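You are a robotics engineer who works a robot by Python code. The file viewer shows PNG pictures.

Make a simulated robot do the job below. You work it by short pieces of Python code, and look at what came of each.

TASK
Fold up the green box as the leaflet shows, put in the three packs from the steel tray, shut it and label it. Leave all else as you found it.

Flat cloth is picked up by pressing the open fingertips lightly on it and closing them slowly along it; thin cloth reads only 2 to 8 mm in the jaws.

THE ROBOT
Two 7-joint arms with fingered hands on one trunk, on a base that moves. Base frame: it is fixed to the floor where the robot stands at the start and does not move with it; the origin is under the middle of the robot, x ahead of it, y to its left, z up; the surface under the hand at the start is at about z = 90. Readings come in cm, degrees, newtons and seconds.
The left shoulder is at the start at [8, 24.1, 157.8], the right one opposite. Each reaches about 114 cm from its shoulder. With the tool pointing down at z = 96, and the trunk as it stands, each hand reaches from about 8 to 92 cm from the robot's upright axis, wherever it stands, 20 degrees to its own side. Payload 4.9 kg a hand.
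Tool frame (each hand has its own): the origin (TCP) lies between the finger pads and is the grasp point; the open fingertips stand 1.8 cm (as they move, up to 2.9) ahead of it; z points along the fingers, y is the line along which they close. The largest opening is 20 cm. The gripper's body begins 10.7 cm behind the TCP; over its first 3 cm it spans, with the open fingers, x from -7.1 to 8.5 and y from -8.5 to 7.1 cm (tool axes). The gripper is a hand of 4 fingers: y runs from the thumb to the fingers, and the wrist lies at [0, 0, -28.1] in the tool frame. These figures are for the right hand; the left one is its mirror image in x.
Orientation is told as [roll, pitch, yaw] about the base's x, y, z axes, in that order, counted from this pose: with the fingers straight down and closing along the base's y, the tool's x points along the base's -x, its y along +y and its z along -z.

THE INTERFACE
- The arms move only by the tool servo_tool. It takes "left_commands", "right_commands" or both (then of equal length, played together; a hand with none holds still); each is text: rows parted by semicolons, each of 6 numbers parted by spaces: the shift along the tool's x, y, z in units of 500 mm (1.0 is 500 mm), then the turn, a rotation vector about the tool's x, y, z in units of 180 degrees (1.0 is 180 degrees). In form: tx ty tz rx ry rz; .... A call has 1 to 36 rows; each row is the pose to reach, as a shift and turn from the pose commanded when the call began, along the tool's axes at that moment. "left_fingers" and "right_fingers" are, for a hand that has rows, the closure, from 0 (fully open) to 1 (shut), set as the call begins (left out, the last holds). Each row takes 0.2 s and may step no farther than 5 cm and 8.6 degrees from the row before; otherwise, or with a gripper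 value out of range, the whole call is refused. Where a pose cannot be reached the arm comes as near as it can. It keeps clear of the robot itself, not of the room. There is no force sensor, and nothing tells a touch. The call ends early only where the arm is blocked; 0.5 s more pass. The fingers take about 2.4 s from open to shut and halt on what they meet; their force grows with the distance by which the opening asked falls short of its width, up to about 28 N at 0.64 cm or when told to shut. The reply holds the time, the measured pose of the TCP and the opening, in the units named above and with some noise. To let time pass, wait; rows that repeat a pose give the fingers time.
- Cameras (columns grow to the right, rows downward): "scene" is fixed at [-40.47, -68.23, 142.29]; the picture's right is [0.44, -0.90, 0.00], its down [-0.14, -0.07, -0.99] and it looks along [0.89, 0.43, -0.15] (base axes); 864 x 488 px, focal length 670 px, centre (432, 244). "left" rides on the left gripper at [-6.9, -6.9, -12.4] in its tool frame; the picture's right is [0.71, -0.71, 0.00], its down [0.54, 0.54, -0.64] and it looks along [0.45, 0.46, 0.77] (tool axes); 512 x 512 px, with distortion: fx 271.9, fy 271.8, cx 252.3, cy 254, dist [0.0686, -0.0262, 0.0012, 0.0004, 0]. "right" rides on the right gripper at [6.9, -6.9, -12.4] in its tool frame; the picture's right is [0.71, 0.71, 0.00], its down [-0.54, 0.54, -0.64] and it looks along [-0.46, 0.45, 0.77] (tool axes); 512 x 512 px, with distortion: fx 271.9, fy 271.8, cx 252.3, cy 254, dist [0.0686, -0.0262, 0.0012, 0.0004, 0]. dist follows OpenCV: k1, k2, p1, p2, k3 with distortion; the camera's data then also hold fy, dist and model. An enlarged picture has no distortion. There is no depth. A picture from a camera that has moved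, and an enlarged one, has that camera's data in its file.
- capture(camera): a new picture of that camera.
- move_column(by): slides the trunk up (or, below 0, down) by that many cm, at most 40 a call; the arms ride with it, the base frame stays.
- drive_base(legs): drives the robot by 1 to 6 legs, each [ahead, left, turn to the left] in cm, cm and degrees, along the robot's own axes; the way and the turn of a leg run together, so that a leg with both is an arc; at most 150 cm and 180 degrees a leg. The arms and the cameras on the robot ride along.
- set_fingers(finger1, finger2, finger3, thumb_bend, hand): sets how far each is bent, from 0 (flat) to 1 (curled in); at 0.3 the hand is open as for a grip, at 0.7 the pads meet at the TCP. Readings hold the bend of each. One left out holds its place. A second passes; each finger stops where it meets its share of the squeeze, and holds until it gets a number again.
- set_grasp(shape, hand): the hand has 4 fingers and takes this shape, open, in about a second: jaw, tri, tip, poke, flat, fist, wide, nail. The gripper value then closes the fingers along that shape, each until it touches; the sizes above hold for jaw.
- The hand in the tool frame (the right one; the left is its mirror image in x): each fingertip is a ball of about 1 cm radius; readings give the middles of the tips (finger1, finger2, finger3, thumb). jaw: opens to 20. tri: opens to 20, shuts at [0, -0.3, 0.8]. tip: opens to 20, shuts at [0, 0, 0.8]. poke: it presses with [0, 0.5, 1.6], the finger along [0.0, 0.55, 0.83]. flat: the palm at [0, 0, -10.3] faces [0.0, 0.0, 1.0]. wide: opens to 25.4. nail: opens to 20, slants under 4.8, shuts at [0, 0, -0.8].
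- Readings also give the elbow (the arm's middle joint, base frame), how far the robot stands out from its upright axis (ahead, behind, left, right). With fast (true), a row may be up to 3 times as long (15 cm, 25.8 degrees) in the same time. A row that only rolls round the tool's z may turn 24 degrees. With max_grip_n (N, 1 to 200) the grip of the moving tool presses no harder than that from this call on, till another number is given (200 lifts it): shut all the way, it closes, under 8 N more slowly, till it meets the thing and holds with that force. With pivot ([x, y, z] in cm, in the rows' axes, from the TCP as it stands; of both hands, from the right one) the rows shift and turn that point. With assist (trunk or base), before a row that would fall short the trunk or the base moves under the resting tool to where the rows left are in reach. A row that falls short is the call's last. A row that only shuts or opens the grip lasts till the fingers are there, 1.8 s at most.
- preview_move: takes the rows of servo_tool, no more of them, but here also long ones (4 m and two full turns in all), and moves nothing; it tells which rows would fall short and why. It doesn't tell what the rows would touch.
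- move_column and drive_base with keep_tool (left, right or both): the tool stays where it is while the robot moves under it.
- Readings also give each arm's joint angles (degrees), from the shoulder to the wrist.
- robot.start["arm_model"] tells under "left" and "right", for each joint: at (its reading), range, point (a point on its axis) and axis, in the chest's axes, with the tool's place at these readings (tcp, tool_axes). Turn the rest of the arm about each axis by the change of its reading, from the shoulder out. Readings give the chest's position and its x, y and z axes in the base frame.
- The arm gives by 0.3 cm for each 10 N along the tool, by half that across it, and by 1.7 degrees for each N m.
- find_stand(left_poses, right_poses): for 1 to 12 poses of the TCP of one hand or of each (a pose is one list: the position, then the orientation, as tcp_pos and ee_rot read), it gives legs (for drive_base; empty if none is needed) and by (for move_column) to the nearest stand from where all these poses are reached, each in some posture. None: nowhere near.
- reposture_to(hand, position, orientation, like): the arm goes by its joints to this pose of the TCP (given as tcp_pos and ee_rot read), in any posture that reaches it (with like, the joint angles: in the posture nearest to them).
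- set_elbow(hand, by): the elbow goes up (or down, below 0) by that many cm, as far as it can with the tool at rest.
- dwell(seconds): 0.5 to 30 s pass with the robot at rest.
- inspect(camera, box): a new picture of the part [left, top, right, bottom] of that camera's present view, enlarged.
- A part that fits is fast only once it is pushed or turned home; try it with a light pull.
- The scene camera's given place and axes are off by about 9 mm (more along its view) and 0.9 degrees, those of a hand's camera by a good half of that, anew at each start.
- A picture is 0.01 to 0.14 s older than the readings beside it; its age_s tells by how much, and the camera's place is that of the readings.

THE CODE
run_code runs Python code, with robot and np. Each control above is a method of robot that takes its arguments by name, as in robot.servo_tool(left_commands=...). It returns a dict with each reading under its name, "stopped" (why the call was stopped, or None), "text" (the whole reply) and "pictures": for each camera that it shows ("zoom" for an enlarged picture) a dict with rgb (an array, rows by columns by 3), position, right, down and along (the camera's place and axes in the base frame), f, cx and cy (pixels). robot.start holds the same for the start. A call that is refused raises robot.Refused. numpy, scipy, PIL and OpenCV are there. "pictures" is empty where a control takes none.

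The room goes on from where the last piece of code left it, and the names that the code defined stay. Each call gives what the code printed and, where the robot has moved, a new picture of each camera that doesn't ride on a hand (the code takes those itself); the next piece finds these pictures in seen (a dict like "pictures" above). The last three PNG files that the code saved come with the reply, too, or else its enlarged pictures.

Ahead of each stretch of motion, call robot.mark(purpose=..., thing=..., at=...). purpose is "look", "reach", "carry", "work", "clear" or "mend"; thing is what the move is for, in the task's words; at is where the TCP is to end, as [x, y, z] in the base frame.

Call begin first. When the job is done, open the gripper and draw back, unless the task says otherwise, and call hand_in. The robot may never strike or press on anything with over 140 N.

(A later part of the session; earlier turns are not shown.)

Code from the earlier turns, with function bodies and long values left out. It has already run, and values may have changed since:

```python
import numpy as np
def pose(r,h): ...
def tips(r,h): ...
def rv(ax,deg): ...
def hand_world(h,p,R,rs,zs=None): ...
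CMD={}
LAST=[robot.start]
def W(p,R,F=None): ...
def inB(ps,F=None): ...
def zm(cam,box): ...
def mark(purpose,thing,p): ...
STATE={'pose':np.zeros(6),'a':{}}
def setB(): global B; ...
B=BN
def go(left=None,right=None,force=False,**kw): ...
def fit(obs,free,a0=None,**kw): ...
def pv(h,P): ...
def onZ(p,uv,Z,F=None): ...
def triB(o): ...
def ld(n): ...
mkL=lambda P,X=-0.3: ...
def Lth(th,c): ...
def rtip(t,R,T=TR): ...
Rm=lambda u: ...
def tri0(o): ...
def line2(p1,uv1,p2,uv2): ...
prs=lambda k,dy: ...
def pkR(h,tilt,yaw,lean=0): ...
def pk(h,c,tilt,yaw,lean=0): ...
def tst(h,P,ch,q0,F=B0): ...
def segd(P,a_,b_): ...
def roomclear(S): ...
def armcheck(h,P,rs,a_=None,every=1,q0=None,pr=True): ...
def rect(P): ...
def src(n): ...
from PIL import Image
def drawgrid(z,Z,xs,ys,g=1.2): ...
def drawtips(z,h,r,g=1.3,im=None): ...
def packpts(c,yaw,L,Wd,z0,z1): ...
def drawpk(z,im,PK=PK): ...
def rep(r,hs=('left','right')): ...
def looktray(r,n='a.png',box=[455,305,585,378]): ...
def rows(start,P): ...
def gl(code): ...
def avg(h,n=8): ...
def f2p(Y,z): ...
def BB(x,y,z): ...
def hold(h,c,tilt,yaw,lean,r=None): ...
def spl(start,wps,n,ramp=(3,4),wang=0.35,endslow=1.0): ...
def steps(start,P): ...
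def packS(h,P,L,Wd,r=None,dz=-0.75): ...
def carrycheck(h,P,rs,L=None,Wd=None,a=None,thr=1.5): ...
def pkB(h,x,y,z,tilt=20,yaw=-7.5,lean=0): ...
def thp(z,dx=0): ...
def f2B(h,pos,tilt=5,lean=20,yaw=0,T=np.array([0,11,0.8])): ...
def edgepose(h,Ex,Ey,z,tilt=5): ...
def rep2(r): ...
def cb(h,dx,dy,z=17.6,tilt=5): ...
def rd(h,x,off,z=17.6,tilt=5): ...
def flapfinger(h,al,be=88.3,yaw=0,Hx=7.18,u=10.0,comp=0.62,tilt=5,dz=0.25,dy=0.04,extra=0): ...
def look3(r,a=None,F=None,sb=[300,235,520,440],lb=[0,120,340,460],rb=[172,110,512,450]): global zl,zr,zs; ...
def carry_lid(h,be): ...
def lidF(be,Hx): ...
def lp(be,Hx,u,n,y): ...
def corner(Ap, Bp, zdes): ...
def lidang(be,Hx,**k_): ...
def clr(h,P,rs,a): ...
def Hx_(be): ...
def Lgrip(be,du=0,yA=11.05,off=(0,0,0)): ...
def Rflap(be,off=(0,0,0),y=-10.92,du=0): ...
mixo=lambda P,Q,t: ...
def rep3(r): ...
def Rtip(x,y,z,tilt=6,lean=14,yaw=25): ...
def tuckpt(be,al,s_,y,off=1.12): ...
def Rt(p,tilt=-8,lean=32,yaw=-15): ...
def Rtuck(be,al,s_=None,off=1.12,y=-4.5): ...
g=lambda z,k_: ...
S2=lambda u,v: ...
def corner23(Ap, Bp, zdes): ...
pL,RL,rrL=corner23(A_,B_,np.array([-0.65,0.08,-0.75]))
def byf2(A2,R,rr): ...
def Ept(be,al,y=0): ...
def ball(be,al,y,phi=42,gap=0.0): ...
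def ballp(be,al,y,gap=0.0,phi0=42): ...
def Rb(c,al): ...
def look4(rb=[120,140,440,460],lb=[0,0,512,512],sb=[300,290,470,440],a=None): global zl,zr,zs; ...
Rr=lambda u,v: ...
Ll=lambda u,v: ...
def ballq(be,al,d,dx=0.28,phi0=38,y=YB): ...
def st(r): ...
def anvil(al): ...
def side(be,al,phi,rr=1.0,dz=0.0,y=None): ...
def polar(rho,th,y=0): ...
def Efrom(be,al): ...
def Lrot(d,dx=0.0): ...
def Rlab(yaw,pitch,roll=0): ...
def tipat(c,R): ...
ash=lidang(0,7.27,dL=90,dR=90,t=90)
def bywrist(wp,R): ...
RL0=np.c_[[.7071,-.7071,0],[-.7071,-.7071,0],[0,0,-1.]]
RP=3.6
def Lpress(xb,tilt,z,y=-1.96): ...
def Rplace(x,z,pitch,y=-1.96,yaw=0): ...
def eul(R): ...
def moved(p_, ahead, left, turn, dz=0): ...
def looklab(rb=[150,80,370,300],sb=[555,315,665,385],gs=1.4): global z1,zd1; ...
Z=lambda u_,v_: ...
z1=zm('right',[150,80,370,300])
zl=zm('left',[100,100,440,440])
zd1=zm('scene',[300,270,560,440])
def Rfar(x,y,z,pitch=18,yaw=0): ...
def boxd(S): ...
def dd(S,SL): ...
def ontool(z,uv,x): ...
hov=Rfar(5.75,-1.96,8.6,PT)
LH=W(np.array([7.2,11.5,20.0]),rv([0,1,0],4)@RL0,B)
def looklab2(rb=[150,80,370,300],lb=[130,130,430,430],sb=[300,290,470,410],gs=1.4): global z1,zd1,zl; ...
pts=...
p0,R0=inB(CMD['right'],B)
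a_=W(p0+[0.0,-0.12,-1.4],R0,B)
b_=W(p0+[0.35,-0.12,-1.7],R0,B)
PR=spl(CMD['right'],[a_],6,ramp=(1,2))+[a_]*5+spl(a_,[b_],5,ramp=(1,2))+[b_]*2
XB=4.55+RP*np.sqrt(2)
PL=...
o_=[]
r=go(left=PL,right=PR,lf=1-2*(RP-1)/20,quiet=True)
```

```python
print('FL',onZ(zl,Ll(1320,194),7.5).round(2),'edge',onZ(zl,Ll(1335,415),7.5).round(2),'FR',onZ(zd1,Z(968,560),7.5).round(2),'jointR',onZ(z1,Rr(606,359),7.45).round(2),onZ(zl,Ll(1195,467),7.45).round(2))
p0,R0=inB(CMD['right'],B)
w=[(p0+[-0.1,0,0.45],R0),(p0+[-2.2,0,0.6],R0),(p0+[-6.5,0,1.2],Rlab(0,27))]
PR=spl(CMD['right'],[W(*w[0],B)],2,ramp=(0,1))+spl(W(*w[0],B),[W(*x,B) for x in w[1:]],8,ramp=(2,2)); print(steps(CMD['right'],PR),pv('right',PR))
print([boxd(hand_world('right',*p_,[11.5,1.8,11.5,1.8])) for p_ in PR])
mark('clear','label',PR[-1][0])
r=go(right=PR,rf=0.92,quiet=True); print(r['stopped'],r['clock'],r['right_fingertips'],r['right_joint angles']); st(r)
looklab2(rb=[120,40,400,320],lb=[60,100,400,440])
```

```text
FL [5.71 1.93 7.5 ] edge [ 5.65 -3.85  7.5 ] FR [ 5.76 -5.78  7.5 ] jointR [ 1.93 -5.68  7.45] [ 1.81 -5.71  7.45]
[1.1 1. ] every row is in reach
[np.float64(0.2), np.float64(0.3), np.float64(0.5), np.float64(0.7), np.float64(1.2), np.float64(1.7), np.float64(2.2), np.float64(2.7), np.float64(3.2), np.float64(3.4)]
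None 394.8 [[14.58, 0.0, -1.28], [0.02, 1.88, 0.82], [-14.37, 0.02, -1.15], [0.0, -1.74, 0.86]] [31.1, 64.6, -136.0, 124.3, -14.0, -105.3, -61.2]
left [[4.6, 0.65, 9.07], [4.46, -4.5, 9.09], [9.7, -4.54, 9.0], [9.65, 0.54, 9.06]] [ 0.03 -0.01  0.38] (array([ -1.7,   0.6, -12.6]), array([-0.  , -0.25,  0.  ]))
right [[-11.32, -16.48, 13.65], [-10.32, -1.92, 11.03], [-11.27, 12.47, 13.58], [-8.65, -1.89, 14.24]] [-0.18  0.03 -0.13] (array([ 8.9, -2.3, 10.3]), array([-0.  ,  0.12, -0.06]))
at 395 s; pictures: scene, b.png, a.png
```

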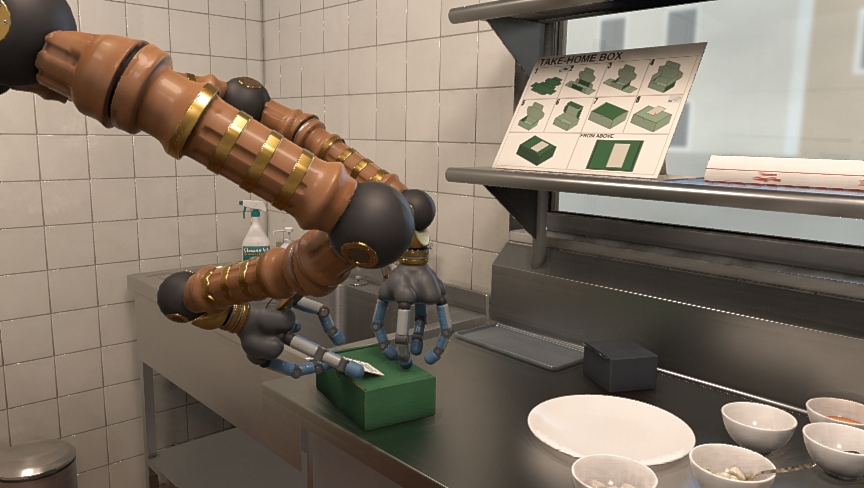

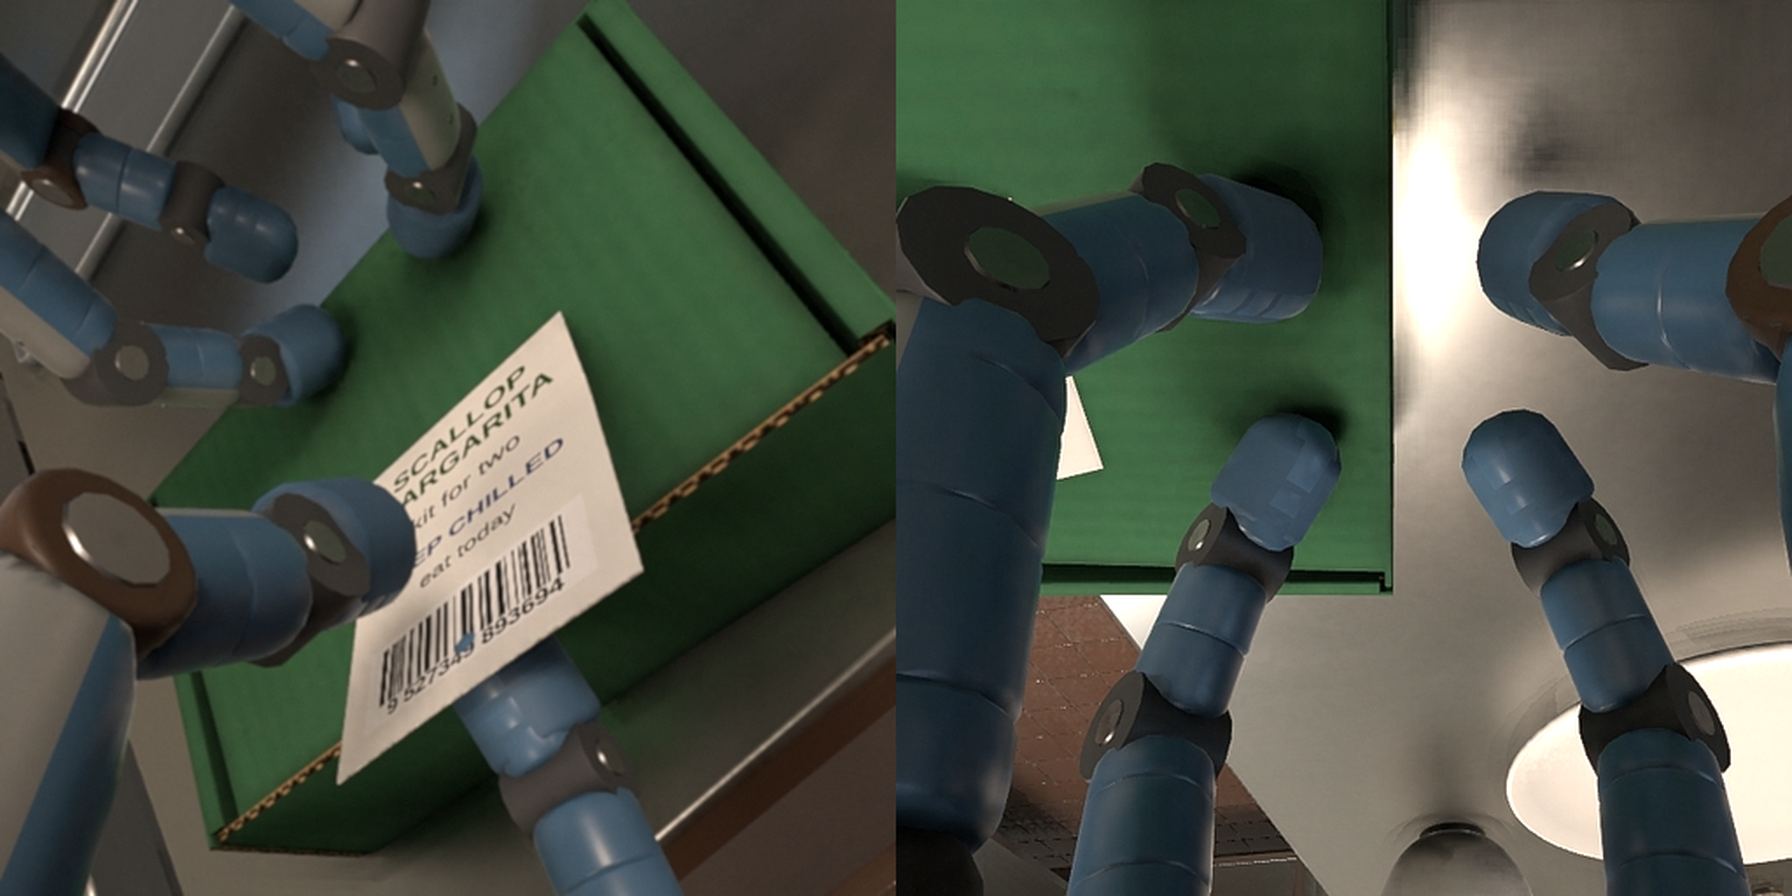

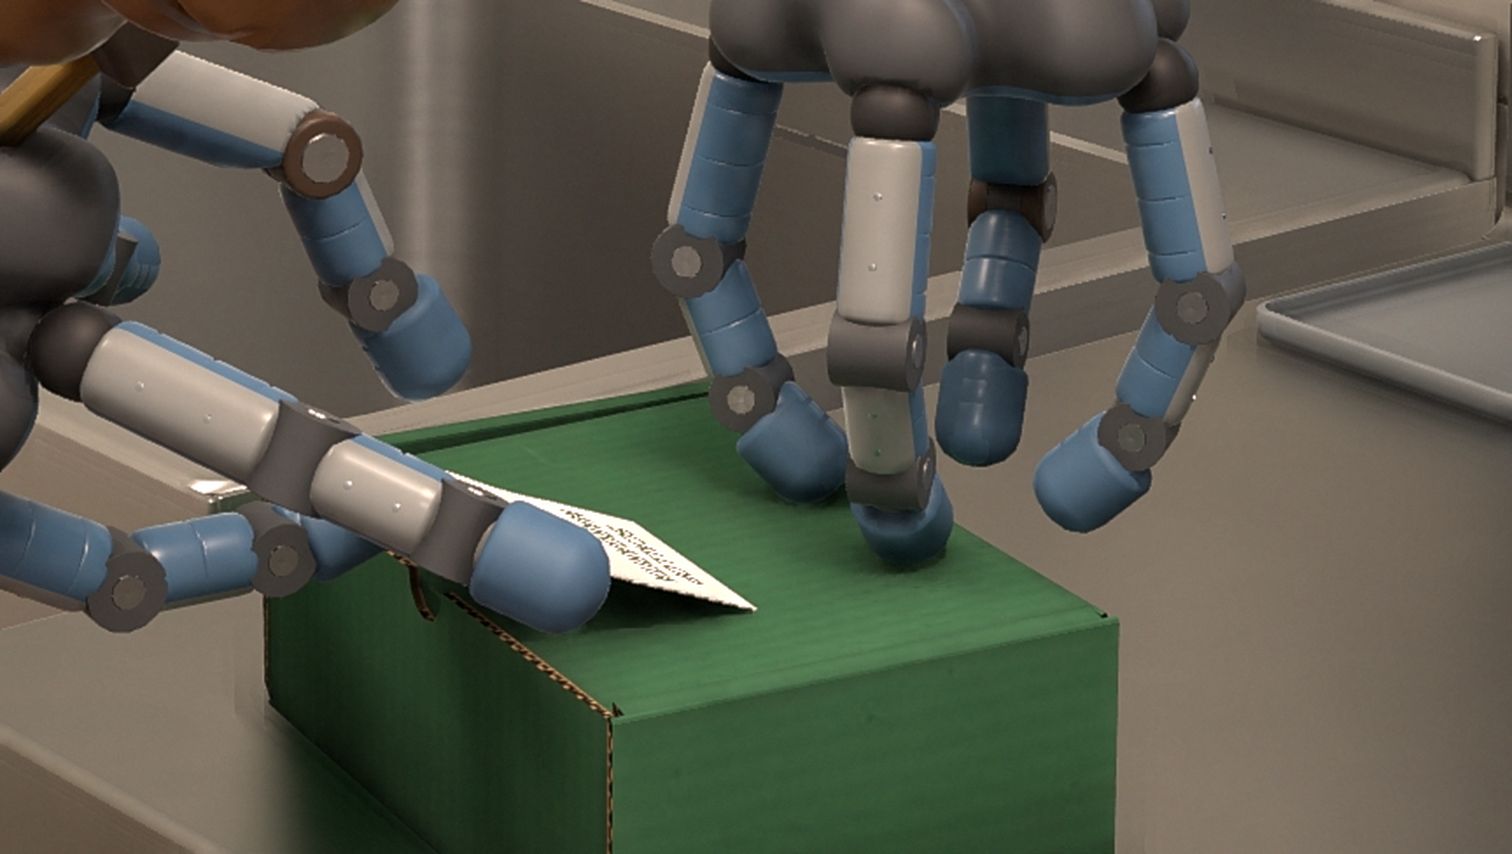

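```python
r=LAST[0]; print(r['clock'],r['right_gripper_width'],r['right_bend'])
obs=[(zd1,Z(611,712),'front',-14.5,-11,0),(zd1,Z(1108,616),'back',14.3,-11,0),(zd1,Z(273,700),'front',-7.22,11,0),(zl,Ll(1388,586),'back',14.3,-11,0),(z1,Rr(222,838),'front',-14.5,11,0),(z1,Rr(888,333),'front',-14.5,-11,0)]
F,a1=fit(obs,[],ash,store=False)
print('FR',triB([(z1,Rr(560,312)),(zl,Ll(1103,468)),(zd1,Z(757,609))]))
print('FL scene on z7.4',onZ(zd1,Z(635,523),7.4).round(2),'FR scene on z7.4',onZ(zd1,Z(757,609),7.4).round(2),'FR right',onZ(z1,Rr(560,312),7.4).round(2))
def onY(z,uv,Y):
    o=B.b(z['position']); d=onZ(z,uv,0.0)-o; return (o+d*(Y-o[1])/d[1]).round(2)
for uv in[(560,312),(574,345),(586,380),(600,430),(612,468),(628,520),(643,571)]: print(uv,onY(z1,Rr(*uv),-5.7))
print('NL',onY(z1,Rr(338,783),1.88),'spot',onY(z1,Rr(466,643),-1.9),B.b(tips(r,'right'))[1].round(2))
zA=zm('right',[200,130,340,300]); zB=zm('scene',[325,340,400,390]); zC=zm('left',[0,100,200,400])
Image.fromarray(np.hstack([g(zA,1.3),g(zC,1.4)])).resize((1792,896),Image.LANCZOS).save('b.png'); Image.fromarray(g(zB,1.2)).resize((1512,854),Image.LANCZOS).save('a.png')
```

```text
394.8 1.78 [0.0, 0.67, 0.0, 0.67]
pose [-1.55 -3.53  0.02 -5.55  0.01 -0.08] {} res mm [0.2 1.1 0.6 1.8 2.2 2.3]
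FR (array([-0.7 , -5.95,  7.45]), ([0.13, 0.05, 0.1],))
FL scene on z7.4 [-0.61  1.49  7.4 ] FR scene on z7.4 [-0.8  -6.04  7.4 ] FR right [-0.47 -5.95  7.4 ]
(560, 312) [ 0.91 -5.7   6.02]
(574, 345) [-1.09 -5.7   6.78]
(586, 380) [-3.16 -5.7   7.8 ]
(600, 430) [-5.79 -5.7   9.28]
(612, 468) [-7.38 -5.7  10.11]
(628, 520) [-9.24 -5.7  11.1 ]
(643, 571) [-10.78  -5.7   11.95]
NL [-10.75   1.88  12.21] spot [-9.62 -1.9  11.71] [-10.32  -1.92  11.03]
at 395 s; pictures: b.png, a.png
```

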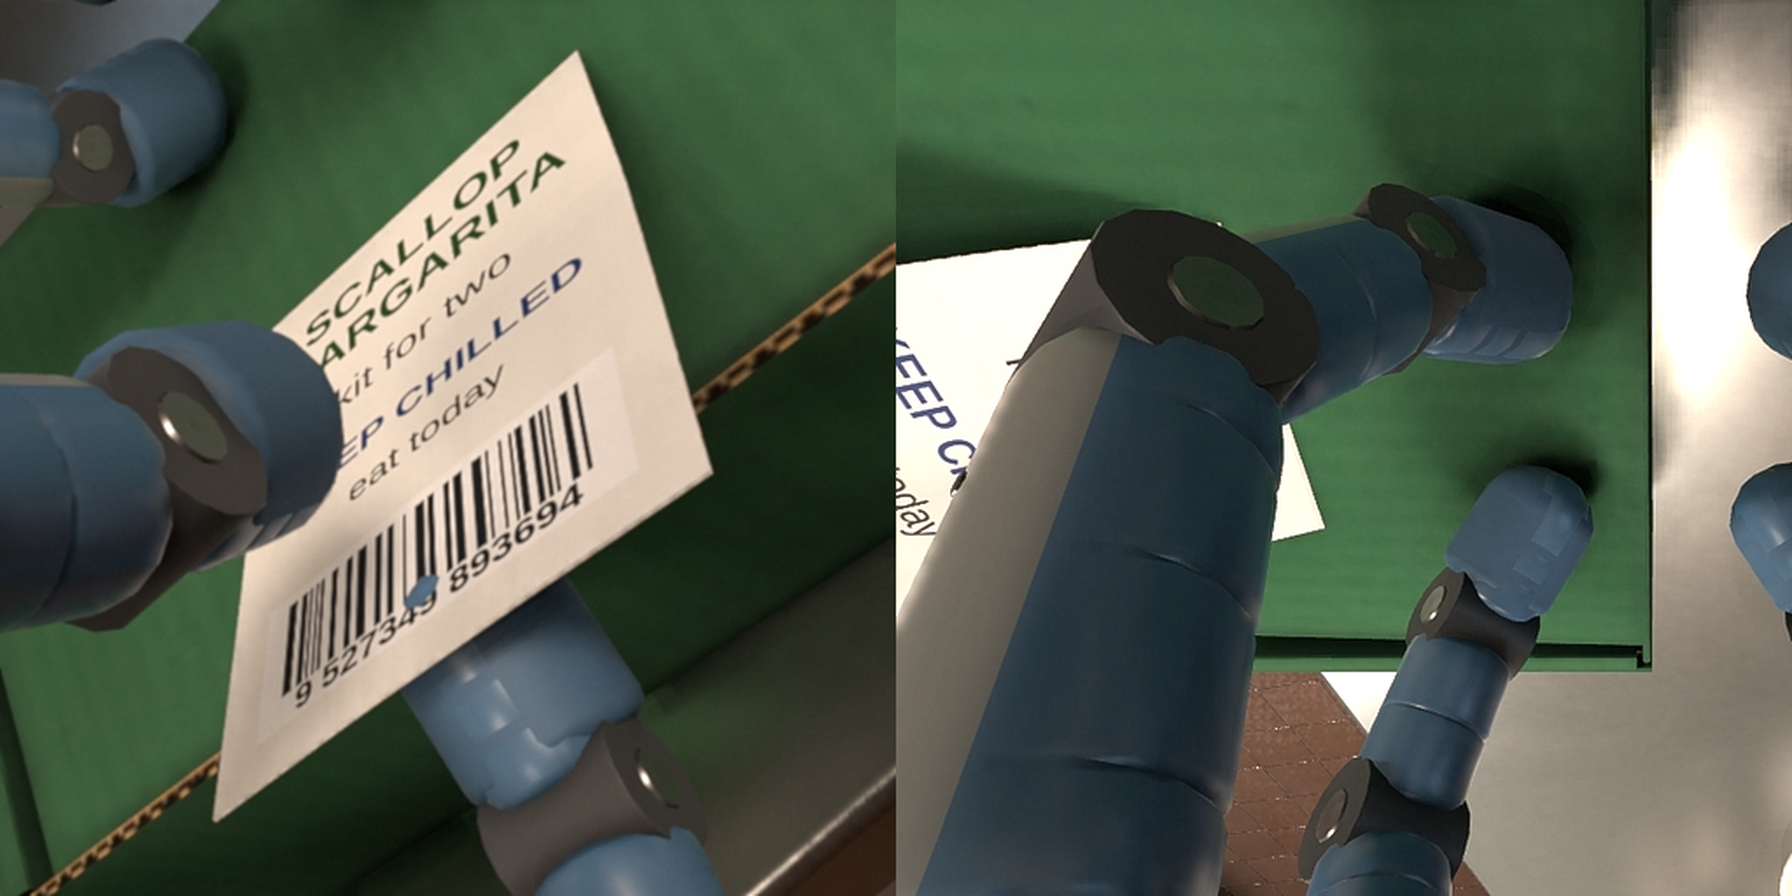

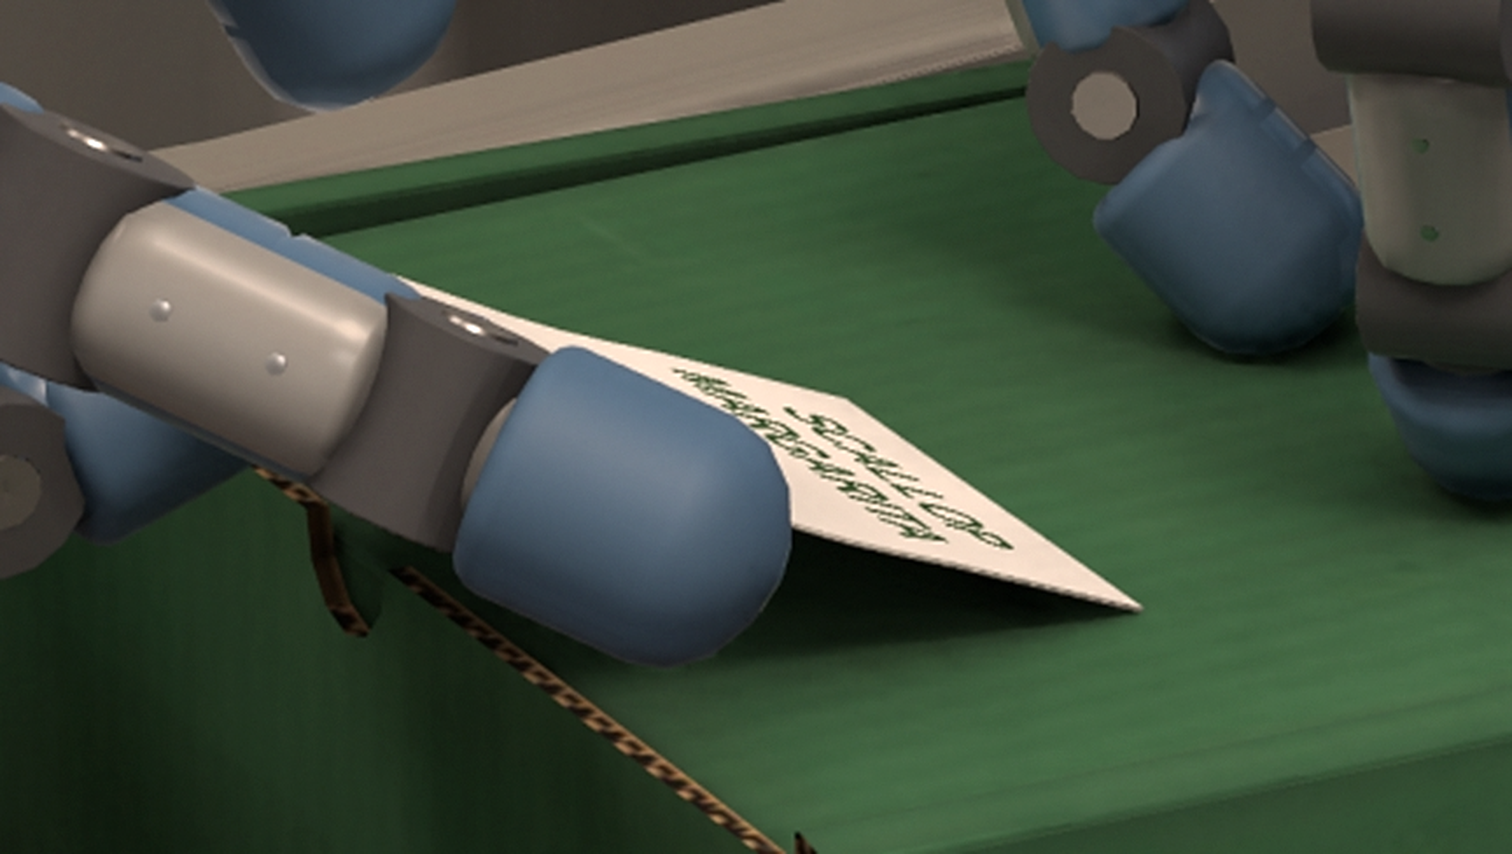

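```python
STATE['pose']=np.array([-1.55,-3.53,0,-5.45,0,0]); setB()
mark('mend','label',CMD['right'][0])
r=go(right=[CMD['right']],rf=1.0,max_grip_n=4,quiet=True); print(r['stopped'],r['clock'],r['right_gripper_width'],r['right_fingertips'],r['right_bend'])
looklab2(rb=[150,80,370,300],lb=[0,100,340,440])
print(inB(CMD['right'],B)[0].round(2),inB(pose(r,'right'),B)[0].round(2))
```

```text
None 396.9 0.61 [[12.88, -0.08, -0.02], [-0.02, 1.18, 0.59], [-13.11, -0.01, -0.08], [0.01, -0.63, 0.59]] [0.18, 0.7, 0.14, 0.7]
[-9.8  -1.96 13.21] [-9.96 -1.95 13.08]
at 397 s; pictures: scene, b.png, a.png
```

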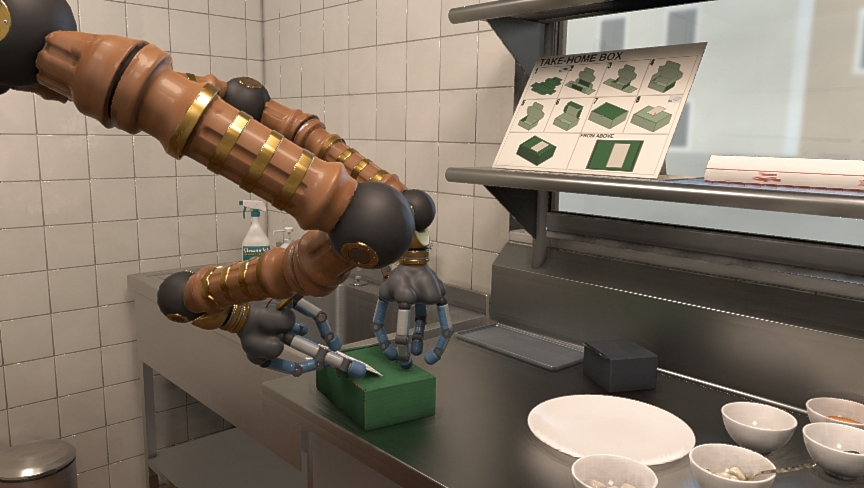

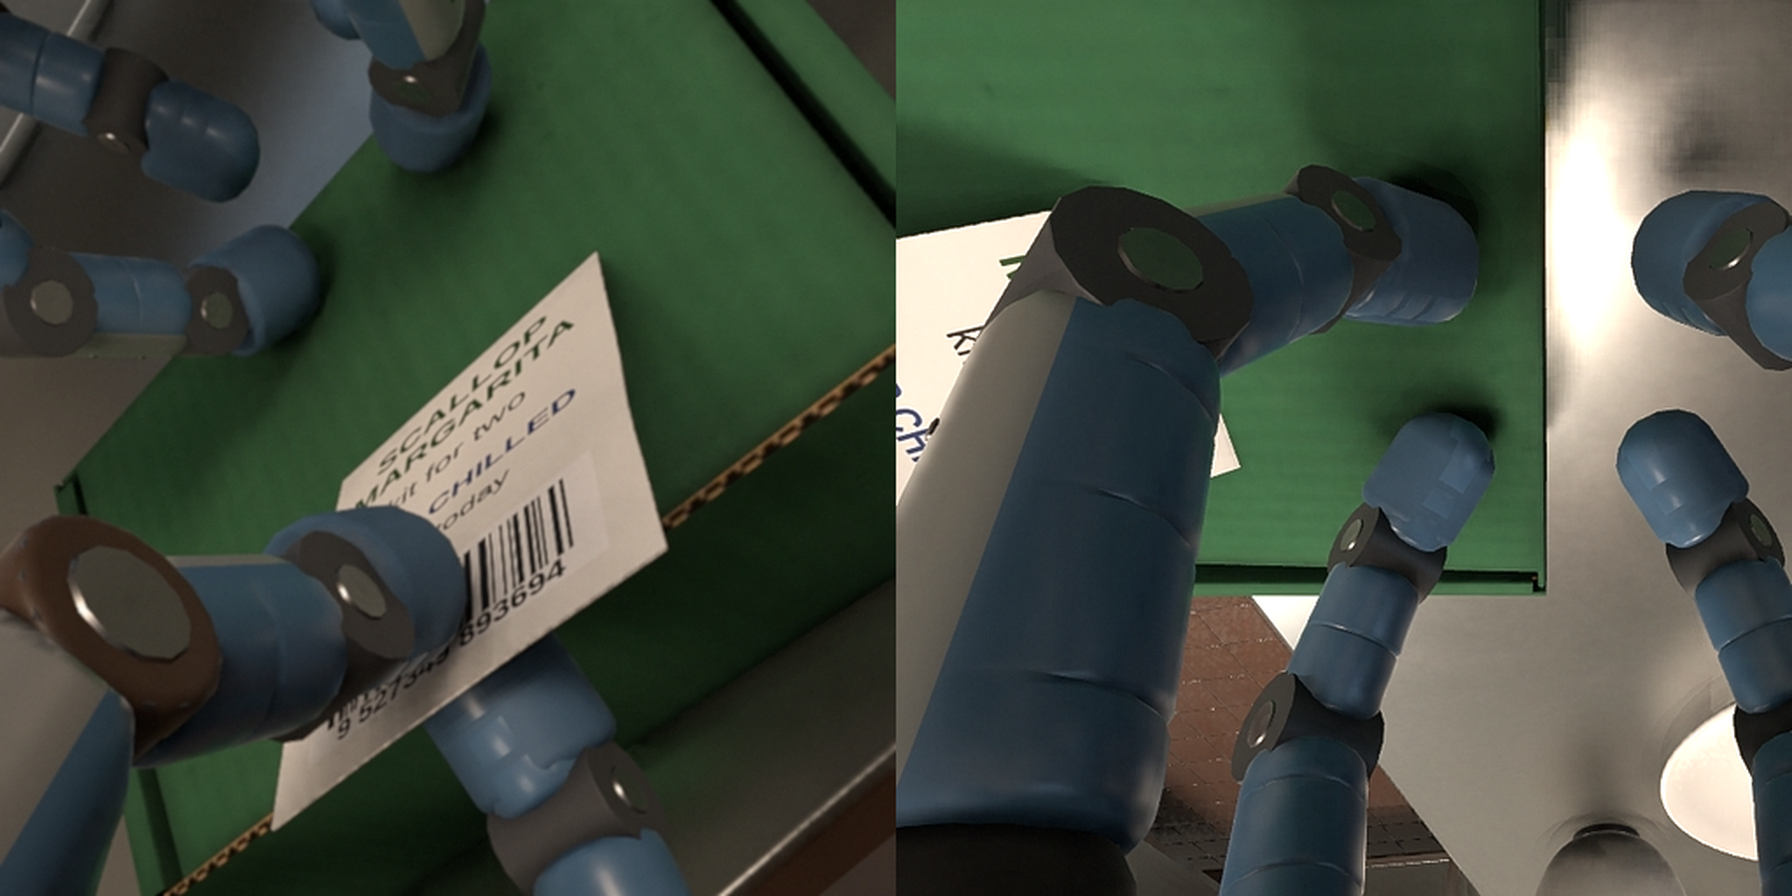

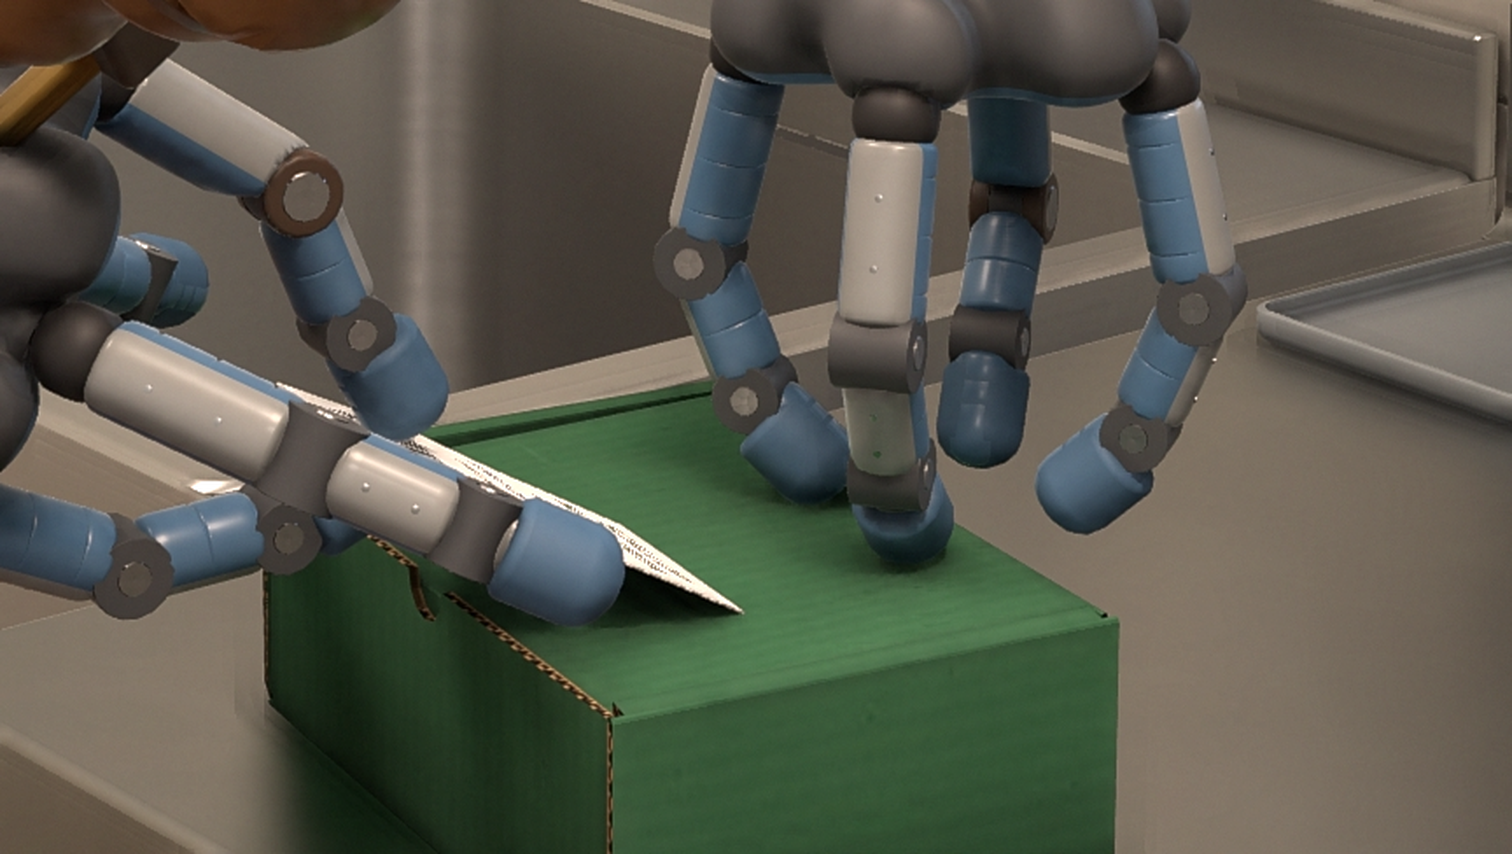

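```python
p0,R0=inB(CMD['right'],B); pl,Rl=inB(CMD['left'],B)
w=[(p0+[0.3,0,1.5],Rlab(0,26)),(p0+[3.0,0.1,2.2],Rlab(-0.3,23.5)),(np.array([-3.9,-1.85,15.0]),Rlab(-0.5,22))]
PR=spl(CMD['right'],[W(*x,B) for x in w],10,ramp=(2,3))
Lup=Lpress(4.55+RP*np.sqrt(2),0,13.2); PL=spl(CMD['left'],[Lup],6,ramp=(1,2)); PL+= [PL[-1]]*4
print(steps(CMD['right'],PR),steps(CMD['left'],PL),[dd(hand_world('right',*a_,[11.5,1.2,11.5,0.6]),hand_world('left',*b_,RP)) for a_,b_ in zip(PR,PL)])
mark('mend','label',PR[-1][0])
r=go(left=PL,right=PR,quiet=True); print(r['stopped'],r['clock'],r['right_gripper_width'],r['right_fingertips'],r['right_bend']); st(r)
looklab2(rb=[120,60,400,340],lb=[60,100,400,440])
```

```text
[1.1 0.9] [1.  0.1] [np.float64(9.6), np.float64(9.5), np.float64(9.1), np.float64(8.4), np.float64(7.5), np.float64(6.7), np.float64(5.9), np.float64(5.3), np.float64(5.0), np.float64(4.8)]
None 399.8 0.62 [[12.59, -0.01, 0.13], [-0.02, 1.18, 0.59], [-13.11, -0.01, -0.08], [0.01, -0.63, 0.59]] [0.19, 0.7, 0.14, 0.7]
left [[4.5, 0.68, 13.23], [4.39, -4.58, 13.3], [9.58, -4.54, 13.41], [9.55, 0.54, 13.48]] [-0.09 -0.    0.23] (array([ 6.1,  0.2, -7.6]), array([-0.04, -0.04,  0.09]))
right [[-4.14, -14.51, 14.93], [-4.04, -1.9, 13.63], [-4.09, 11.2, 14.96], [-3.36, -1.93, 15.31]] [-0.24 -0.06 -0.05] (array([9.8, 4.4, 6.1]), array([ 0.06, -0.  ,  0.03]))
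at 400 s; pictures: scene, b.png, a.png
```

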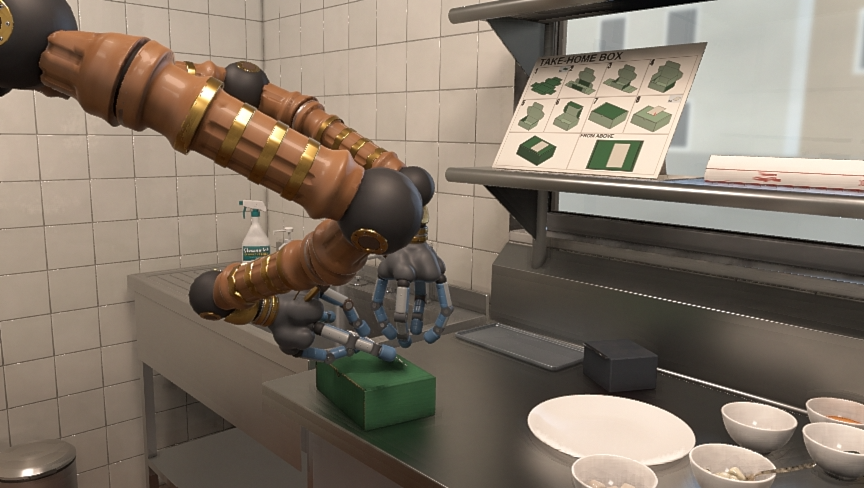

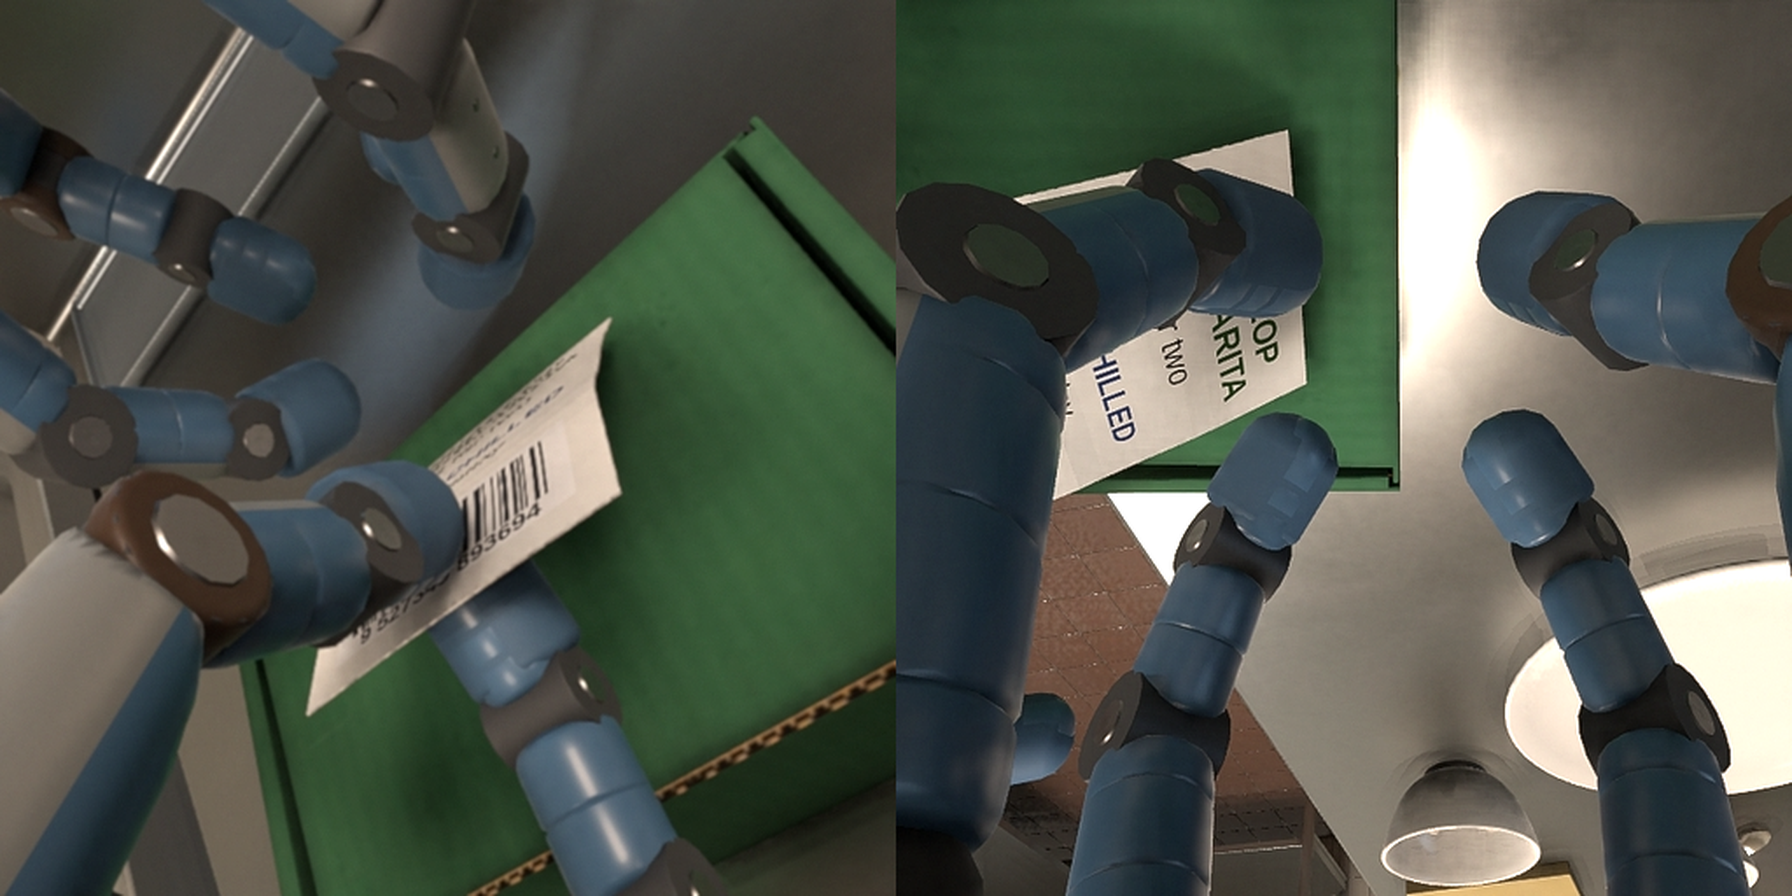

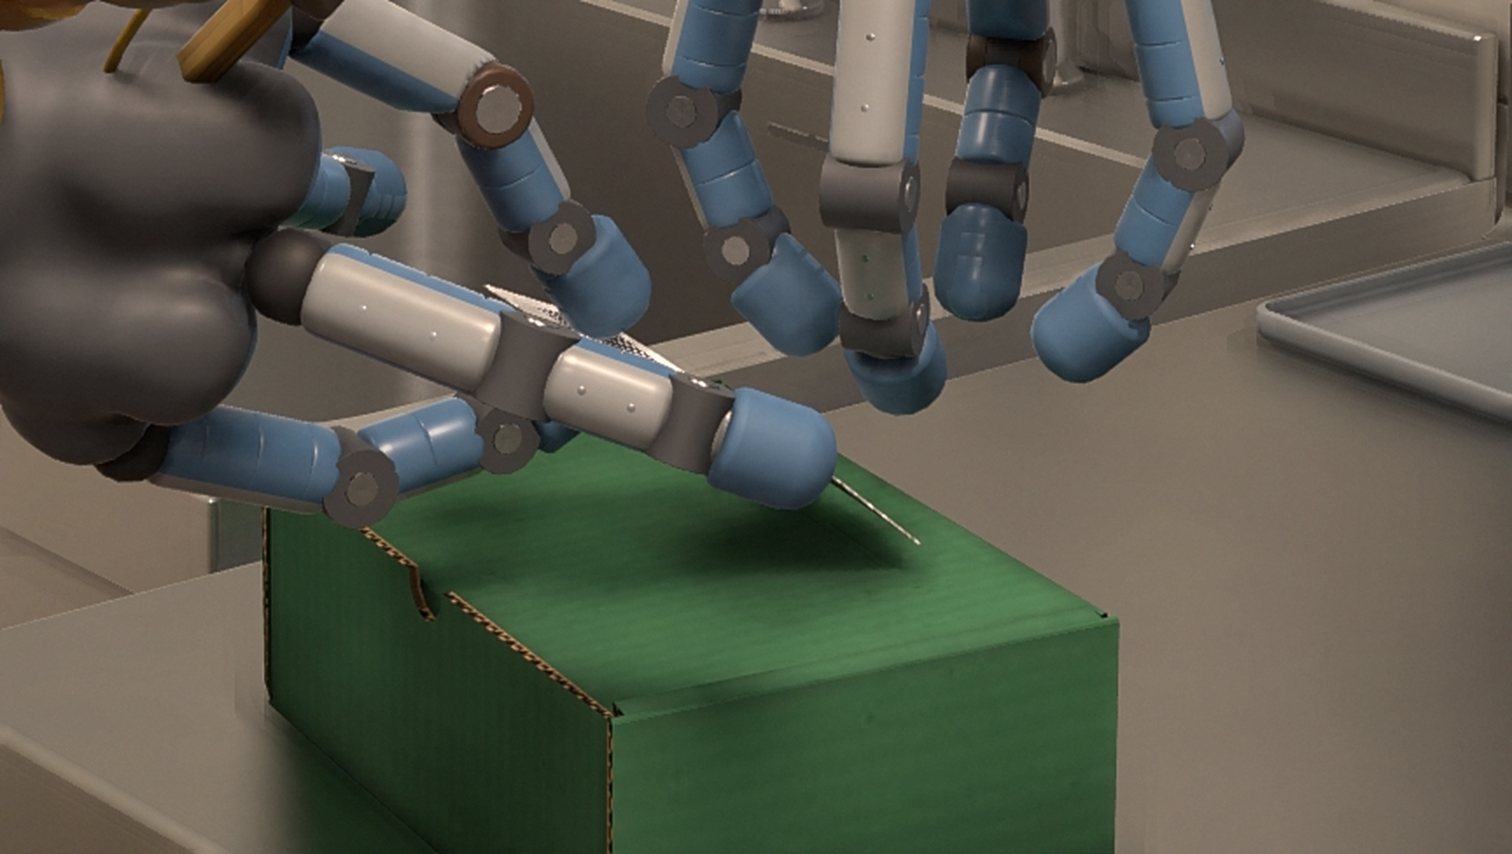

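```python
FRp=triB([(z1,Rr(611,317)),(zl,Ll(1307,384)),(zd1,Z(920,544))]); print('FR',FRp)
zf=FRp[0][2]; print('FL',onZ(zl,Ll(1287,130),zf).round(2),'FR(l)',onZ(zl,Ll(1307,384),zf).round(2))
print('NL',triB([(z1,Rr(307,716)),(zd1,Z(486,287))]),'NR',onY(z1,Rr(621,492),-5.75),'jointR',onY(z1,Rr(596,385),-5.75))
print('box BR',onZ(z1,Rr(756,119),7.55).round(2),onZ(zl,Ll(1399,490),7.55).round(2),onZ(zd1,Z(1118,620),7.55).round(2),'hinge',onZ(zl,Ll(1397,20),7.5).round(2))
print(inB(pose(r,'right'),B)[0].round(2),inB(CMD['right'],B)[0].round(2))
```

```text
FR (array([ 4.45, -5.8 ,  8.35]), ([0.11, 0.07, 0.09],))
FL [4.57 1.8  8.35] FR(l) [ 4.37 -5.81  8.35]
NL (array([-4.42,  2.4 , 14.49]), ([0.02, 0.02],)) NR [-5.32 -5.75 15.4 ] jointR [-1.6  -5.75 13.48]
box BR [  7.34 -11.29   7.55] [  7.12 -11.33   7.55] [  7.11 -11.64   7.55] hinge [7.17 3.93 7.5 ]
[-4.14 -1.91 14.95] [-3.9  -1.85 15.  ]
at 400 s; pictures: none, as the robot has not moved
```

```python
off=np.array([0.22,0.05,0.05]); yr=-1.88
def Rp(x,z,pitch): return W(np.array([x,yr,z])+off,Rlab(-0.5,pitch),B)
A1,A2,A3=Rp(-3.0,14.05,22.5),Rp(-3.75,12.6,27),Rp(-3.2,12.15,27)
PR=spl(CMD['right'],[A1],4,ramp=(1,1))+spl(A1,[A2],5,ramp=(1,1))+spl(A2,[A3],5,ramp=(0,2))+[A3]*2
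XB=4.35+RP*np.sqrt(2)
L1,L2=Lpress(XB,0,10.0),Lpress(XB,0,8.62)
PL=[CMD['left']]*3+spl(CMD['left'],[L1],6,ramp=(2,1))+spl(L1,[L2],5,ramp=(0,3))+[L2]*2
print(len(PL),len(PR),[ (dd(hand_world('right',*a_,[12.6,1.2,13,0.6]),hand_world('left',*b_,RP)),boxd(hand_world('right',*a_,[12.6,1.2,13,0.6]))) for a_,b_ in zip(PR[::3],PL[::3])],boxd(hand_world('right',*A3,[14.5,1.85,14.5,1.85])))
mark('mend','label on the lid',PL[-1][0])
r=go(left=PL,right=PR,quiet=True); print(r['stopped'],r['clock'],r['right_fingertips']); st(r)
looklab2(rb=[120,60,400,340],lb=[60,100,400,440])
```

```text
16 16 [(np.float64(4.6), np.float64(3.0)), (np.float64(4.0), np.float64(2.1)), (np.float64(4.1), np.float64(1.6)), (np.float64(4.1), np.float64(1.1)), (np.float64(3.8), np.float64(0.8)), (np.float64(3.8), np.float64(0.7))] 0.3
None 403.5 [[12.59, -0.01, 0.13], [-0.02, 1.18, 0.59], [-13.11, -0.01, -0.08], [0.01, -0.63, 0.59]]
left [[4.51, 0.5, 8.96], [4.46, -4.35, 8.9], [9.55, -4.46, 8.91], [9.52, 0.62, 8.95]] [0.08 0.08 0.3 ] (array([-5.4, -5. , -9.9]), array([ 0.12, -0.12,  0.03]))
right [[-3.24, -14.48, 12.15], [-3.2, -1.87, 10.88], [-3.09, 11.22, 12.24], [-2.38, -1.91, 12.49]] [-0.22 -0.06 -0.  ] (array([8.7, 4.3, 3.1]), array([0.  , 0.12, 0.15]))
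at 403 s; pictures: scene, b.png, a.png
```

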